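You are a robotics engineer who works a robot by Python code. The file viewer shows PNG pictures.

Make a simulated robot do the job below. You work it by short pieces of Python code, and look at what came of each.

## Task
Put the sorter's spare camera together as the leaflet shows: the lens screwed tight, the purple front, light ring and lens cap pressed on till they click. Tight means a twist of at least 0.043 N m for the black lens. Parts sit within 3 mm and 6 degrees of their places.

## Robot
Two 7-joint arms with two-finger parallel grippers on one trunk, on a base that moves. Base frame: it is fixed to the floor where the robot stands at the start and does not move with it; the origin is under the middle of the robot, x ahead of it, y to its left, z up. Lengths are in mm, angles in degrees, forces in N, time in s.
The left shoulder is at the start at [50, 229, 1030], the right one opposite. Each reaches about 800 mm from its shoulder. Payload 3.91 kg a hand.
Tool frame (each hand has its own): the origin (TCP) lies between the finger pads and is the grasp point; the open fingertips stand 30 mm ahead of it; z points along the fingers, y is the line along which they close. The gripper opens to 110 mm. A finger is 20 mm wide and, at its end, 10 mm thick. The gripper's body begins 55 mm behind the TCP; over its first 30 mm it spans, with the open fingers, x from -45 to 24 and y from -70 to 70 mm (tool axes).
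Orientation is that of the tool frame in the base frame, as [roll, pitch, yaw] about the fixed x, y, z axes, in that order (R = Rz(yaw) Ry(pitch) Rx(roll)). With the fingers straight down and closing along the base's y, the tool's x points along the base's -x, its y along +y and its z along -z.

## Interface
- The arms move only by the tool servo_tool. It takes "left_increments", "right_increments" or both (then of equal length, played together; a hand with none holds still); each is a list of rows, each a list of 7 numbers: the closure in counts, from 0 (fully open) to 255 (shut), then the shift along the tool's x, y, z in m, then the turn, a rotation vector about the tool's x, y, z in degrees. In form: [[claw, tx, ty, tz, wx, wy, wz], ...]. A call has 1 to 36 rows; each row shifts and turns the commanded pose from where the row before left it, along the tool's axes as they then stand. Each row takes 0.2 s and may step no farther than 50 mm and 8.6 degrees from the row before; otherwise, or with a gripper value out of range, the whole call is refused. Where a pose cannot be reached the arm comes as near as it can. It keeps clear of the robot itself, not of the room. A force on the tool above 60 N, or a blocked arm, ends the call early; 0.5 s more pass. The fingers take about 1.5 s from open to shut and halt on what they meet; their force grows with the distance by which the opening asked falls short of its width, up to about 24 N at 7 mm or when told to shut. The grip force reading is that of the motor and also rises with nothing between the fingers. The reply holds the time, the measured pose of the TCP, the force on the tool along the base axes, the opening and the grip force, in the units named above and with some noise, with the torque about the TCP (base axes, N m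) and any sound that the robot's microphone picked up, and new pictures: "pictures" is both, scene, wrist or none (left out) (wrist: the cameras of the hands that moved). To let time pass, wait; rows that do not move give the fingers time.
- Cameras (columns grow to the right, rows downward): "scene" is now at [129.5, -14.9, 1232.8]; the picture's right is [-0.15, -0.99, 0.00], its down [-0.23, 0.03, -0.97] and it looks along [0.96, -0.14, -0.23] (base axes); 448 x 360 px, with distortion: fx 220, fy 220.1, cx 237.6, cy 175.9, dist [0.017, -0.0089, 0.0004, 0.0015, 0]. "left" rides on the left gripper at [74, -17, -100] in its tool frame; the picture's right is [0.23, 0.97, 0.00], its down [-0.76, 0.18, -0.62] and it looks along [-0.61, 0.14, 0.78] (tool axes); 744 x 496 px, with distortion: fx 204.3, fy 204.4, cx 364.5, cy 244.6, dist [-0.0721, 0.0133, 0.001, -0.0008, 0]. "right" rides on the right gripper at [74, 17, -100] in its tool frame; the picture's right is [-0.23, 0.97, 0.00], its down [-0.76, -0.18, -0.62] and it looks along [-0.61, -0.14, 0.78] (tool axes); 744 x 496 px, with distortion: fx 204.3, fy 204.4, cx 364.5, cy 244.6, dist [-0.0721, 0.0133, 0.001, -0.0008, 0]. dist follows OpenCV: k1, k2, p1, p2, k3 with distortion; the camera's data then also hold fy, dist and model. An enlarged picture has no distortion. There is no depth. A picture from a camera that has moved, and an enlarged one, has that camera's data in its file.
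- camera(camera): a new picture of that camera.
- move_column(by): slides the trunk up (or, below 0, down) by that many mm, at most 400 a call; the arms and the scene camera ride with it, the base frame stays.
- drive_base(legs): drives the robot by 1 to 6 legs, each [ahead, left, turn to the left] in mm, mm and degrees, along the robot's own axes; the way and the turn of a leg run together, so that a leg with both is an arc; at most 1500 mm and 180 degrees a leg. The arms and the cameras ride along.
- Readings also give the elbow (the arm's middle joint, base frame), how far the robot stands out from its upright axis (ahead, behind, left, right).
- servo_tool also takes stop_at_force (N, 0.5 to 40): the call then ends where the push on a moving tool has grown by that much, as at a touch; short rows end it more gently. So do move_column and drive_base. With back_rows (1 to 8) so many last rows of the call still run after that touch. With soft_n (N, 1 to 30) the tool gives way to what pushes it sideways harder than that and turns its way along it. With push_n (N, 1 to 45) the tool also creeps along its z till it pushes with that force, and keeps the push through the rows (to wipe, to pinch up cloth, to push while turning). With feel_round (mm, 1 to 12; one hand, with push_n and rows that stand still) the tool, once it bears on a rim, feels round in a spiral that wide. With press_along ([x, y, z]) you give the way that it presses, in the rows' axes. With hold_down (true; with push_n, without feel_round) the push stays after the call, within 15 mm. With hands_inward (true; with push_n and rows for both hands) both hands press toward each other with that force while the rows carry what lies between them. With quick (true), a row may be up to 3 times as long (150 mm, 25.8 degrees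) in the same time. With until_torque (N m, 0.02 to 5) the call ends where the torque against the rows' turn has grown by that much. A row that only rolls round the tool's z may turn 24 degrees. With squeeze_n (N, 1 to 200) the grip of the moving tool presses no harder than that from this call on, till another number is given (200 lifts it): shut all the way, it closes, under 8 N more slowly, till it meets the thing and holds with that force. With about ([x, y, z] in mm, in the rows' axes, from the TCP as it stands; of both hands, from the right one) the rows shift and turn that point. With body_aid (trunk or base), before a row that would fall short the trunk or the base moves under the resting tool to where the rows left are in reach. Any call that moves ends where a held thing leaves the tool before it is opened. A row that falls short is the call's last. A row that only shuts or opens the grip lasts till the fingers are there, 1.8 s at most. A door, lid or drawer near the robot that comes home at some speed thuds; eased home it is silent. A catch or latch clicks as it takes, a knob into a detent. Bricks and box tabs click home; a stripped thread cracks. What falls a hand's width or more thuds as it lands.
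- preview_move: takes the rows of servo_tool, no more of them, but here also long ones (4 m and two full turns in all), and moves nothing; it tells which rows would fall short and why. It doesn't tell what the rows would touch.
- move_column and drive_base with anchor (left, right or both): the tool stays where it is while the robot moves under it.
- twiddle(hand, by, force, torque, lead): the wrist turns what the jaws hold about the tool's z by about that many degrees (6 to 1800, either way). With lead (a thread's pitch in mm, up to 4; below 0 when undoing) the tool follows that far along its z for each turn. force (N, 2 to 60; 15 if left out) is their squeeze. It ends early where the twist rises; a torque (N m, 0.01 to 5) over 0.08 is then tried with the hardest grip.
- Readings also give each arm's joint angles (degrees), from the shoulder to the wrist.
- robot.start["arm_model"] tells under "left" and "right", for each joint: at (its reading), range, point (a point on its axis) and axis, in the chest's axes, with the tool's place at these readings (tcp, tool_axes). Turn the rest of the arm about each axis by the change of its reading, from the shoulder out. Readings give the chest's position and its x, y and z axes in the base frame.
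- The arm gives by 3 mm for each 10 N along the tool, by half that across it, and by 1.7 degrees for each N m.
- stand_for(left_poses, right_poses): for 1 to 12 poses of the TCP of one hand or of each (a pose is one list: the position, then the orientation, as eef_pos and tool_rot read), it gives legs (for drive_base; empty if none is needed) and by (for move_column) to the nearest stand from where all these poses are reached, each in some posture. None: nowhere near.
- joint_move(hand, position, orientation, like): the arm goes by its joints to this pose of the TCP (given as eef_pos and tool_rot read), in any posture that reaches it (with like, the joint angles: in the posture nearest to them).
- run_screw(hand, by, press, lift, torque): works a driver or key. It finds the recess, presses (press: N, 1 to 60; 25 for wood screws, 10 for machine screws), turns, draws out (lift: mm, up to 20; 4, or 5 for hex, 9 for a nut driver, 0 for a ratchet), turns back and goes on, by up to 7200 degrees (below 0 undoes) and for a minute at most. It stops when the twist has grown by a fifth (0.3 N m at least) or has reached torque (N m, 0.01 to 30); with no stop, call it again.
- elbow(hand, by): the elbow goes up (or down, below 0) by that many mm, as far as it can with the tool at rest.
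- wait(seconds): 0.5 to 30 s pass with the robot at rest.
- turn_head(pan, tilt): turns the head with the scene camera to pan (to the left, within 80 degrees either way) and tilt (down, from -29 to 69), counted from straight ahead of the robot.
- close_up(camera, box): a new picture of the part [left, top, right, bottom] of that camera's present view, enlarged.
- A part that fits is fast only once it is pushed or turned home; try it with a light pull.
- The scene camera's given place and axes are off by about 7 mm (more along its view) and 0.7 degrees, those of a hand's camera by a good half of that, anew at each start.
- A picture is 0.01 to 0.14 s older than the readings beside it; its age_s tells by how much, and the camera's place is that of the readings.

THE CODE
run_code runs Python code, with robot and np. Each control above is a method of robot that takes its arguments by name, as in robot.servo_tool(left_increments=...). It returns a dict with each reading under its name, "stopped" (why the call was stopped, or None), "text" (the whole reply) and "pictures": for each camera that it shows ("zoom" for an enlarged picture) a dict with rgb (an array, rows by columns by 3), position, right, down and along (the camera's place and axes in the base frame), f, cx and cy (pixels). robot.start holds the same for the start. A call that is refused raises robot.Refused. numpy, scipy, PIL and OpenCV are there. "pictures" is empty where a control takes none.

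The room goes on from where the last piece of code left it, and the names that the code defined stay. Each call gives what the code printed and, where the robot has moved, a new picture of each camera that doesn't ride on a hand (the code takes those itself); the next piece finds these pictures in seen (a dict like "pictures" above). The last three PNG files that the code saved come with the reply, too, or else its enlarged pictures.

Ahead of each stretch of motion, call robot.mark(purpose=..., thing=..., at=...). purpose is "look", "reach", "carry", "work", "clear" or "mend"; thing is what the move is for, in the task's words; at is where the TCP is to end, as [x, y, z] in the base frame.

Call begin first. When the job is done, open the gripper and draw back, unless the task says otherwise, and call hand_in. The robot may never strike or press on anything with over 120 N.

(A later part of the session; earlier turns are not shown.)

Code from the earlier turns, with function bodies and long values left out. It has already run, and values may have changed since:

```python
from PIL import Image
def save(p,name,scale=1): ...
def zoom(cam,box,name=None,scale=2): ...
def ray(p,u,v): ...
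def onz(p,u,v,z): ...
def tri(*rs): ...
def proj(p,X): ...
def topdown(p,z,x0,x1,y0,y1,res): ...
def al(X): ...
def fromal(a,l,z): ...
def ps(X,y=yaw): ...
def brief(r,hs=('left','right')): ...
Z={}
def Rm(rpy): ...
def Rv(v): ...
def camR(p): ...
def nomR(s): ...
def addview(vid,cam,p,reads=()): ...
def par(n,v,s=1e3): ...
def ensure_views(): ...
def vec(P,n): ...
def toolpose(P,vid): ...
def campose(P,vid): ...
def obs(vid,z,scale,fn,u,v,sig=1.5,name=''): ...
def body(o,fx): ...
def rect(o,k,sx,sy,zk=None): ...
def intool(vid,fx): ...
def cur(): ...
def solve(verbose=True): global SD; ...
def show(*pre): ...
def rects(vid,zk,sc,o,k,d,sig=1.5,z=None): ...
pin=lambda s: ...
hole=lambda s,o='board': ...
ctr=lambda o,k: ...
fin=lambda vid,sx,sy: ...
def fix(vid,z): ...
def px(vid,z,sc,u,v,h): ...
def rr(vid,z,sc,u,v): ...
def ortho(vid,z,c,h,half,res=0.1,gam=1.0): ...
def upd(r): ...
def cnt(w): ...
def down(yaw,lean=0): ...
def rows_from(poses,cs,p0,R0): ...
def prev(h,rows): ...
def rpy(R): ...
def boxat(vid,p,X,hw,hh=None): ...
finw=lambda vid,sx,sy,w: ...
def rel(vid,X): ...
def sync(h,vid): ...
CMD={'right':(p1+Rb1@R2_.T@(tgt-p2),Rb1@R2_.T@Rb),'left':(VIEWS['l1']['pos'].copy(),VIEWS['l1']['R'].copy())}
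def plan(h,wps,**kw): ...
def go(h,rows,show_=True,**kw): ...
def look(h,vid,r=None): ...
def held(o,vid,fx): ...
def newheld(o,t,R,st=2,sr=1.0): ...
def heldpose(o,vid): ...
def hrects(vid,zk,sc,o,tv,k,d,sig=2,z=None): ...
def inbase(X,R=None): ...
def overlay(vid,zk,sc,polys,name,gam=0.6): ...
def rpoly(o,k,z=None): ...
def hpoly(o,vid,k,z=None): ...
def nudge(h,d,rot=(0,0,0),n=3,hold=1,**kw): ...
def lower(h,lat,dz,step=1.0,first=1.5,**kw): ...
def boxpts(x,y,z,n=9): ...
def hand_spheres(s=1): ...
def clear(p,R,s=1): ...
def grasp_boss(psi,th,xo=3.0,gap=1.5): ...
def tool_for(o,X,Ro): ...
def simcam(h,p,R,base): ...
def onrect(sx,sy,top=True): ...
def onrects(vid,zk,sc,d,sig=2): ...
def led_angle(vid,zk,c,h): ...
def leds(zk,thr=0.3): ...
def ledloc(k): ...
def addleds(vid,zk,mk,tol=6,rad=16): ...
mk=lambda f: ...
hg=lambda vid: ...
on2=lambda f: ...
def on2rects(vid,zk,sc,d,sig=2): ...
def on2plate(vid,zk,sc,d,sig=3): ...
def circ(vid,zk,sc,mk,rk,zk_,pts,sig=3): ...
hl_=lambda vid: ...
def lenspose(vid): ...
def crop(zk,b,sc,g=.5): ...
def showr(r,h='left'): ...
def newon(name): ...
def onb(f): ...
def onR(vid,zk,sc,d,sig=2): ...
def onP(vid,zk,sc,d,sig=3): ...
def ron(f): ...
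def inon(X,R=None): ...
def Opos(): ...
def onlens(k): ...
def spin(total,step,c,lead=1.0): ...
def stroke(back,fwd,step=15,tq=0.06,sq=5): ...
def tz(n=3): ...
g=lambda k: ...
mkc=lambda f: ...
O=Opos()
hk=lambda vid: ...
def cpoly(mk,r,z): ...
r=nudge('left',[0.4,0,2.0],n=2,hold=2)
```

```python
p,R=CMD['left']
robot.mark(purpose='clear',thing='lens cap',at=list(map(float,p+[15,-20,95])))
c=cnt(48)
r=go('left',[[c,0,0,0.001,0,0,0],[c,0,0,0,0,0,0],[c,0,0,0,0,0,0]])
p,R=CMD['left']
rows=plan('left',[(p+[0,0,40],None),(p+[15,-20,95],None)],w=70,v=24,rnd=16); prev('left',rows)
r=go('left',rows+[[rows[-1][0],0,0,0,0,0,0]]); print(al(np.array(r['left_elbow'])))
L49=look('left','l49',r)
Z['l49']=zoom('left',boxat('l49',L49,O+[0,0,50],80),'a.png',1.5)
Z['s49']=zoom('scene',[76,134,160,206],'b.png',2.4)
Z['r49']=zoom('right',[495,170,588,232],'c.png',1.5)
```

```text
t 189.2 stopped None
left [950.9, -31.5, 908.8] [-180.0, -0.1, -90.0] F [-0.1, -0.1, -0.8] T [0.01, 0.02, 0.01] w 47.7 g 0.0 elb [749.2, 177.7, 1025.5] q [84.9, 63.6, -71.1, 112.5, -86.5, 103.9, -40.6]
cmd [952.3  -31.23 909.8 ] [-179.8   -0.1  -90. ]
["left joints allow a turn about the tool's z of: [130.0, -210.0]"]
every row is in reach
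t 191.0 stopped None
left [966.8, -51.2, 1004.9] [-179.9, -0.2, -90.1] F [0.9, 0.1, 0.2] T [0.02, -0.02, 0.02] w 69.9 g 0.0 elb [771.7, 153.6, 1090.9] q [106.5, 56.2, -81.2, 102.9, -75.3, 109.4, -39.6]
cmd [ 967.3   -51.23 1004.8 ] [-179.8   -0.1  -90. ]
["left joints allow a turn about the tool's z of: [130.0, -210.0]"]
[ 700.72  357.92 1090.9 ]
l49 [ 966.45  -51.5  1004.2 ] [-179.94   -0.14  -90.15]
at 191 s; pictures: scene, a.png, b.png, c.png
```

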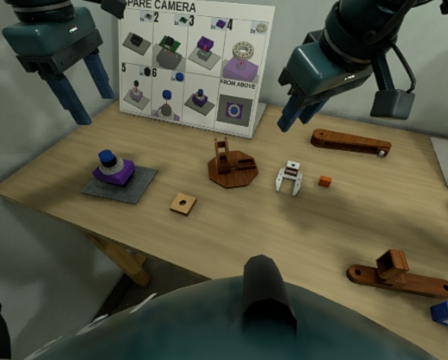

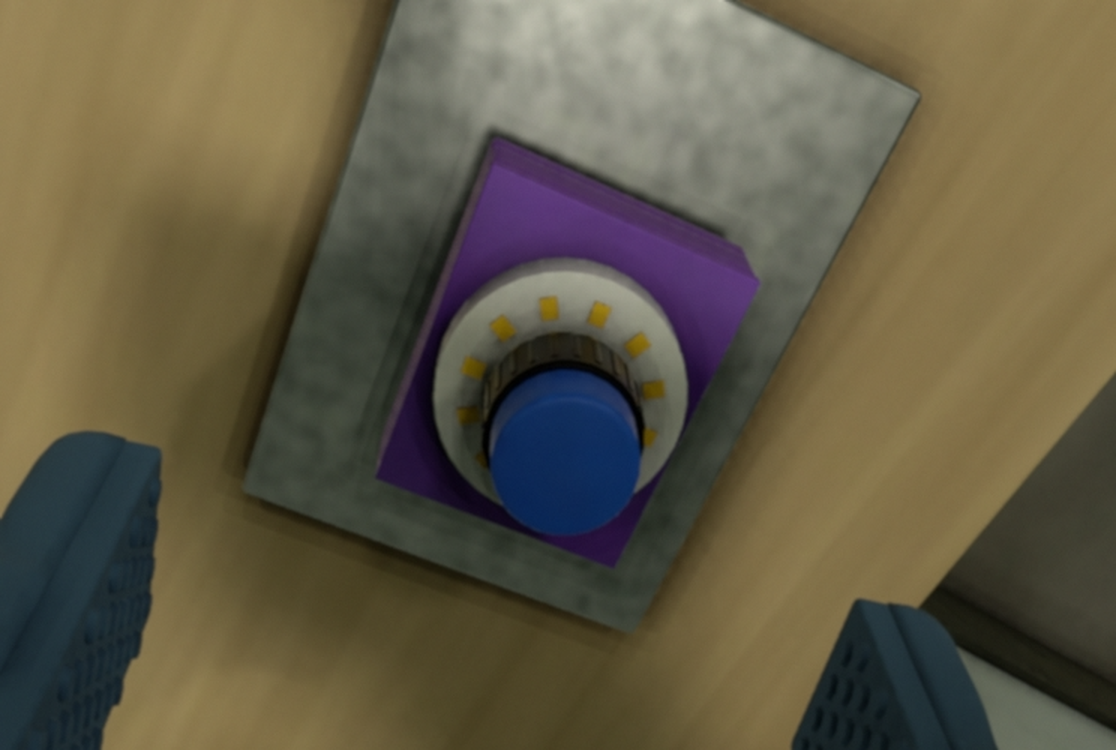

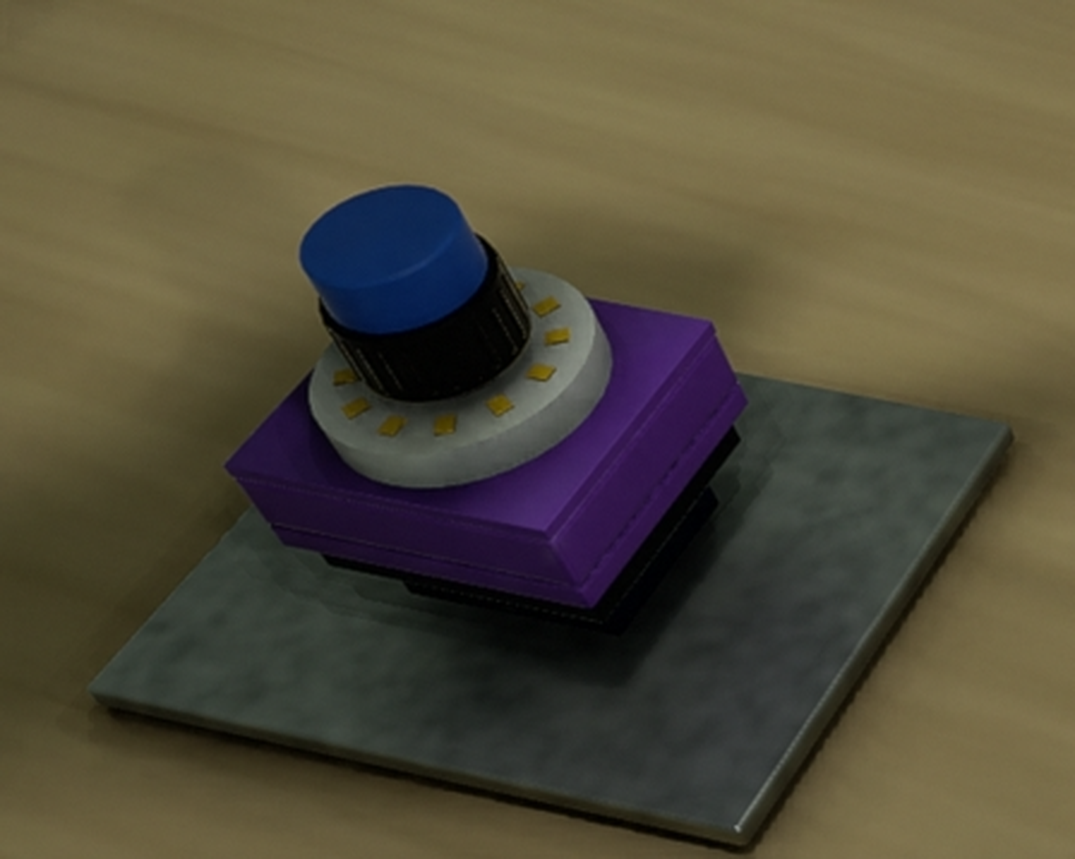

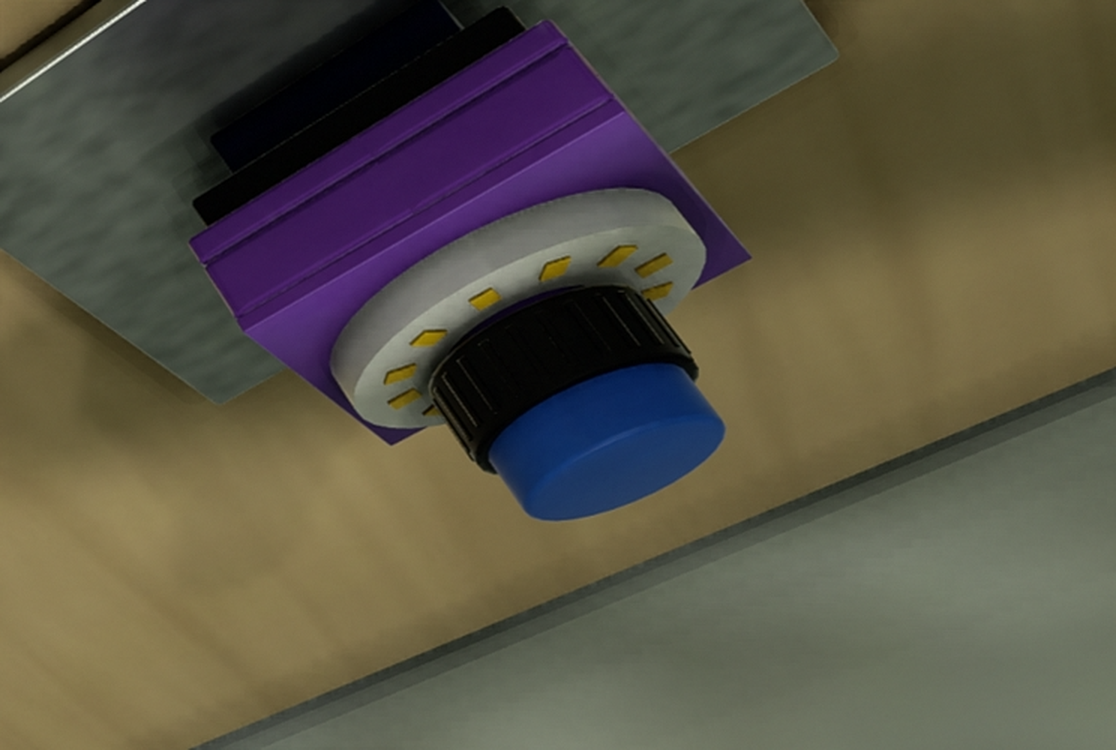

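```python
a=crop('r42',(270,170,480,330),3,.45); b=crop('r49',(273,167,483,327),3,.45)
Image.fromarray(np.hstack([a,b])).save('a.png')
```

```text
at 191 s; pictures: a.png
```

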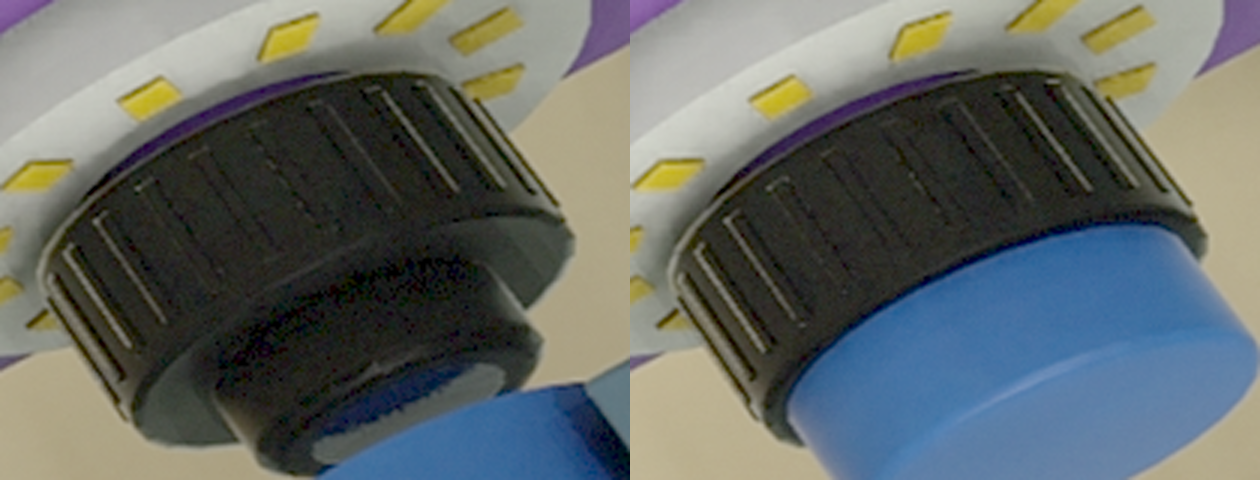

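Request:
hand_in()

```text
Handed in.
```

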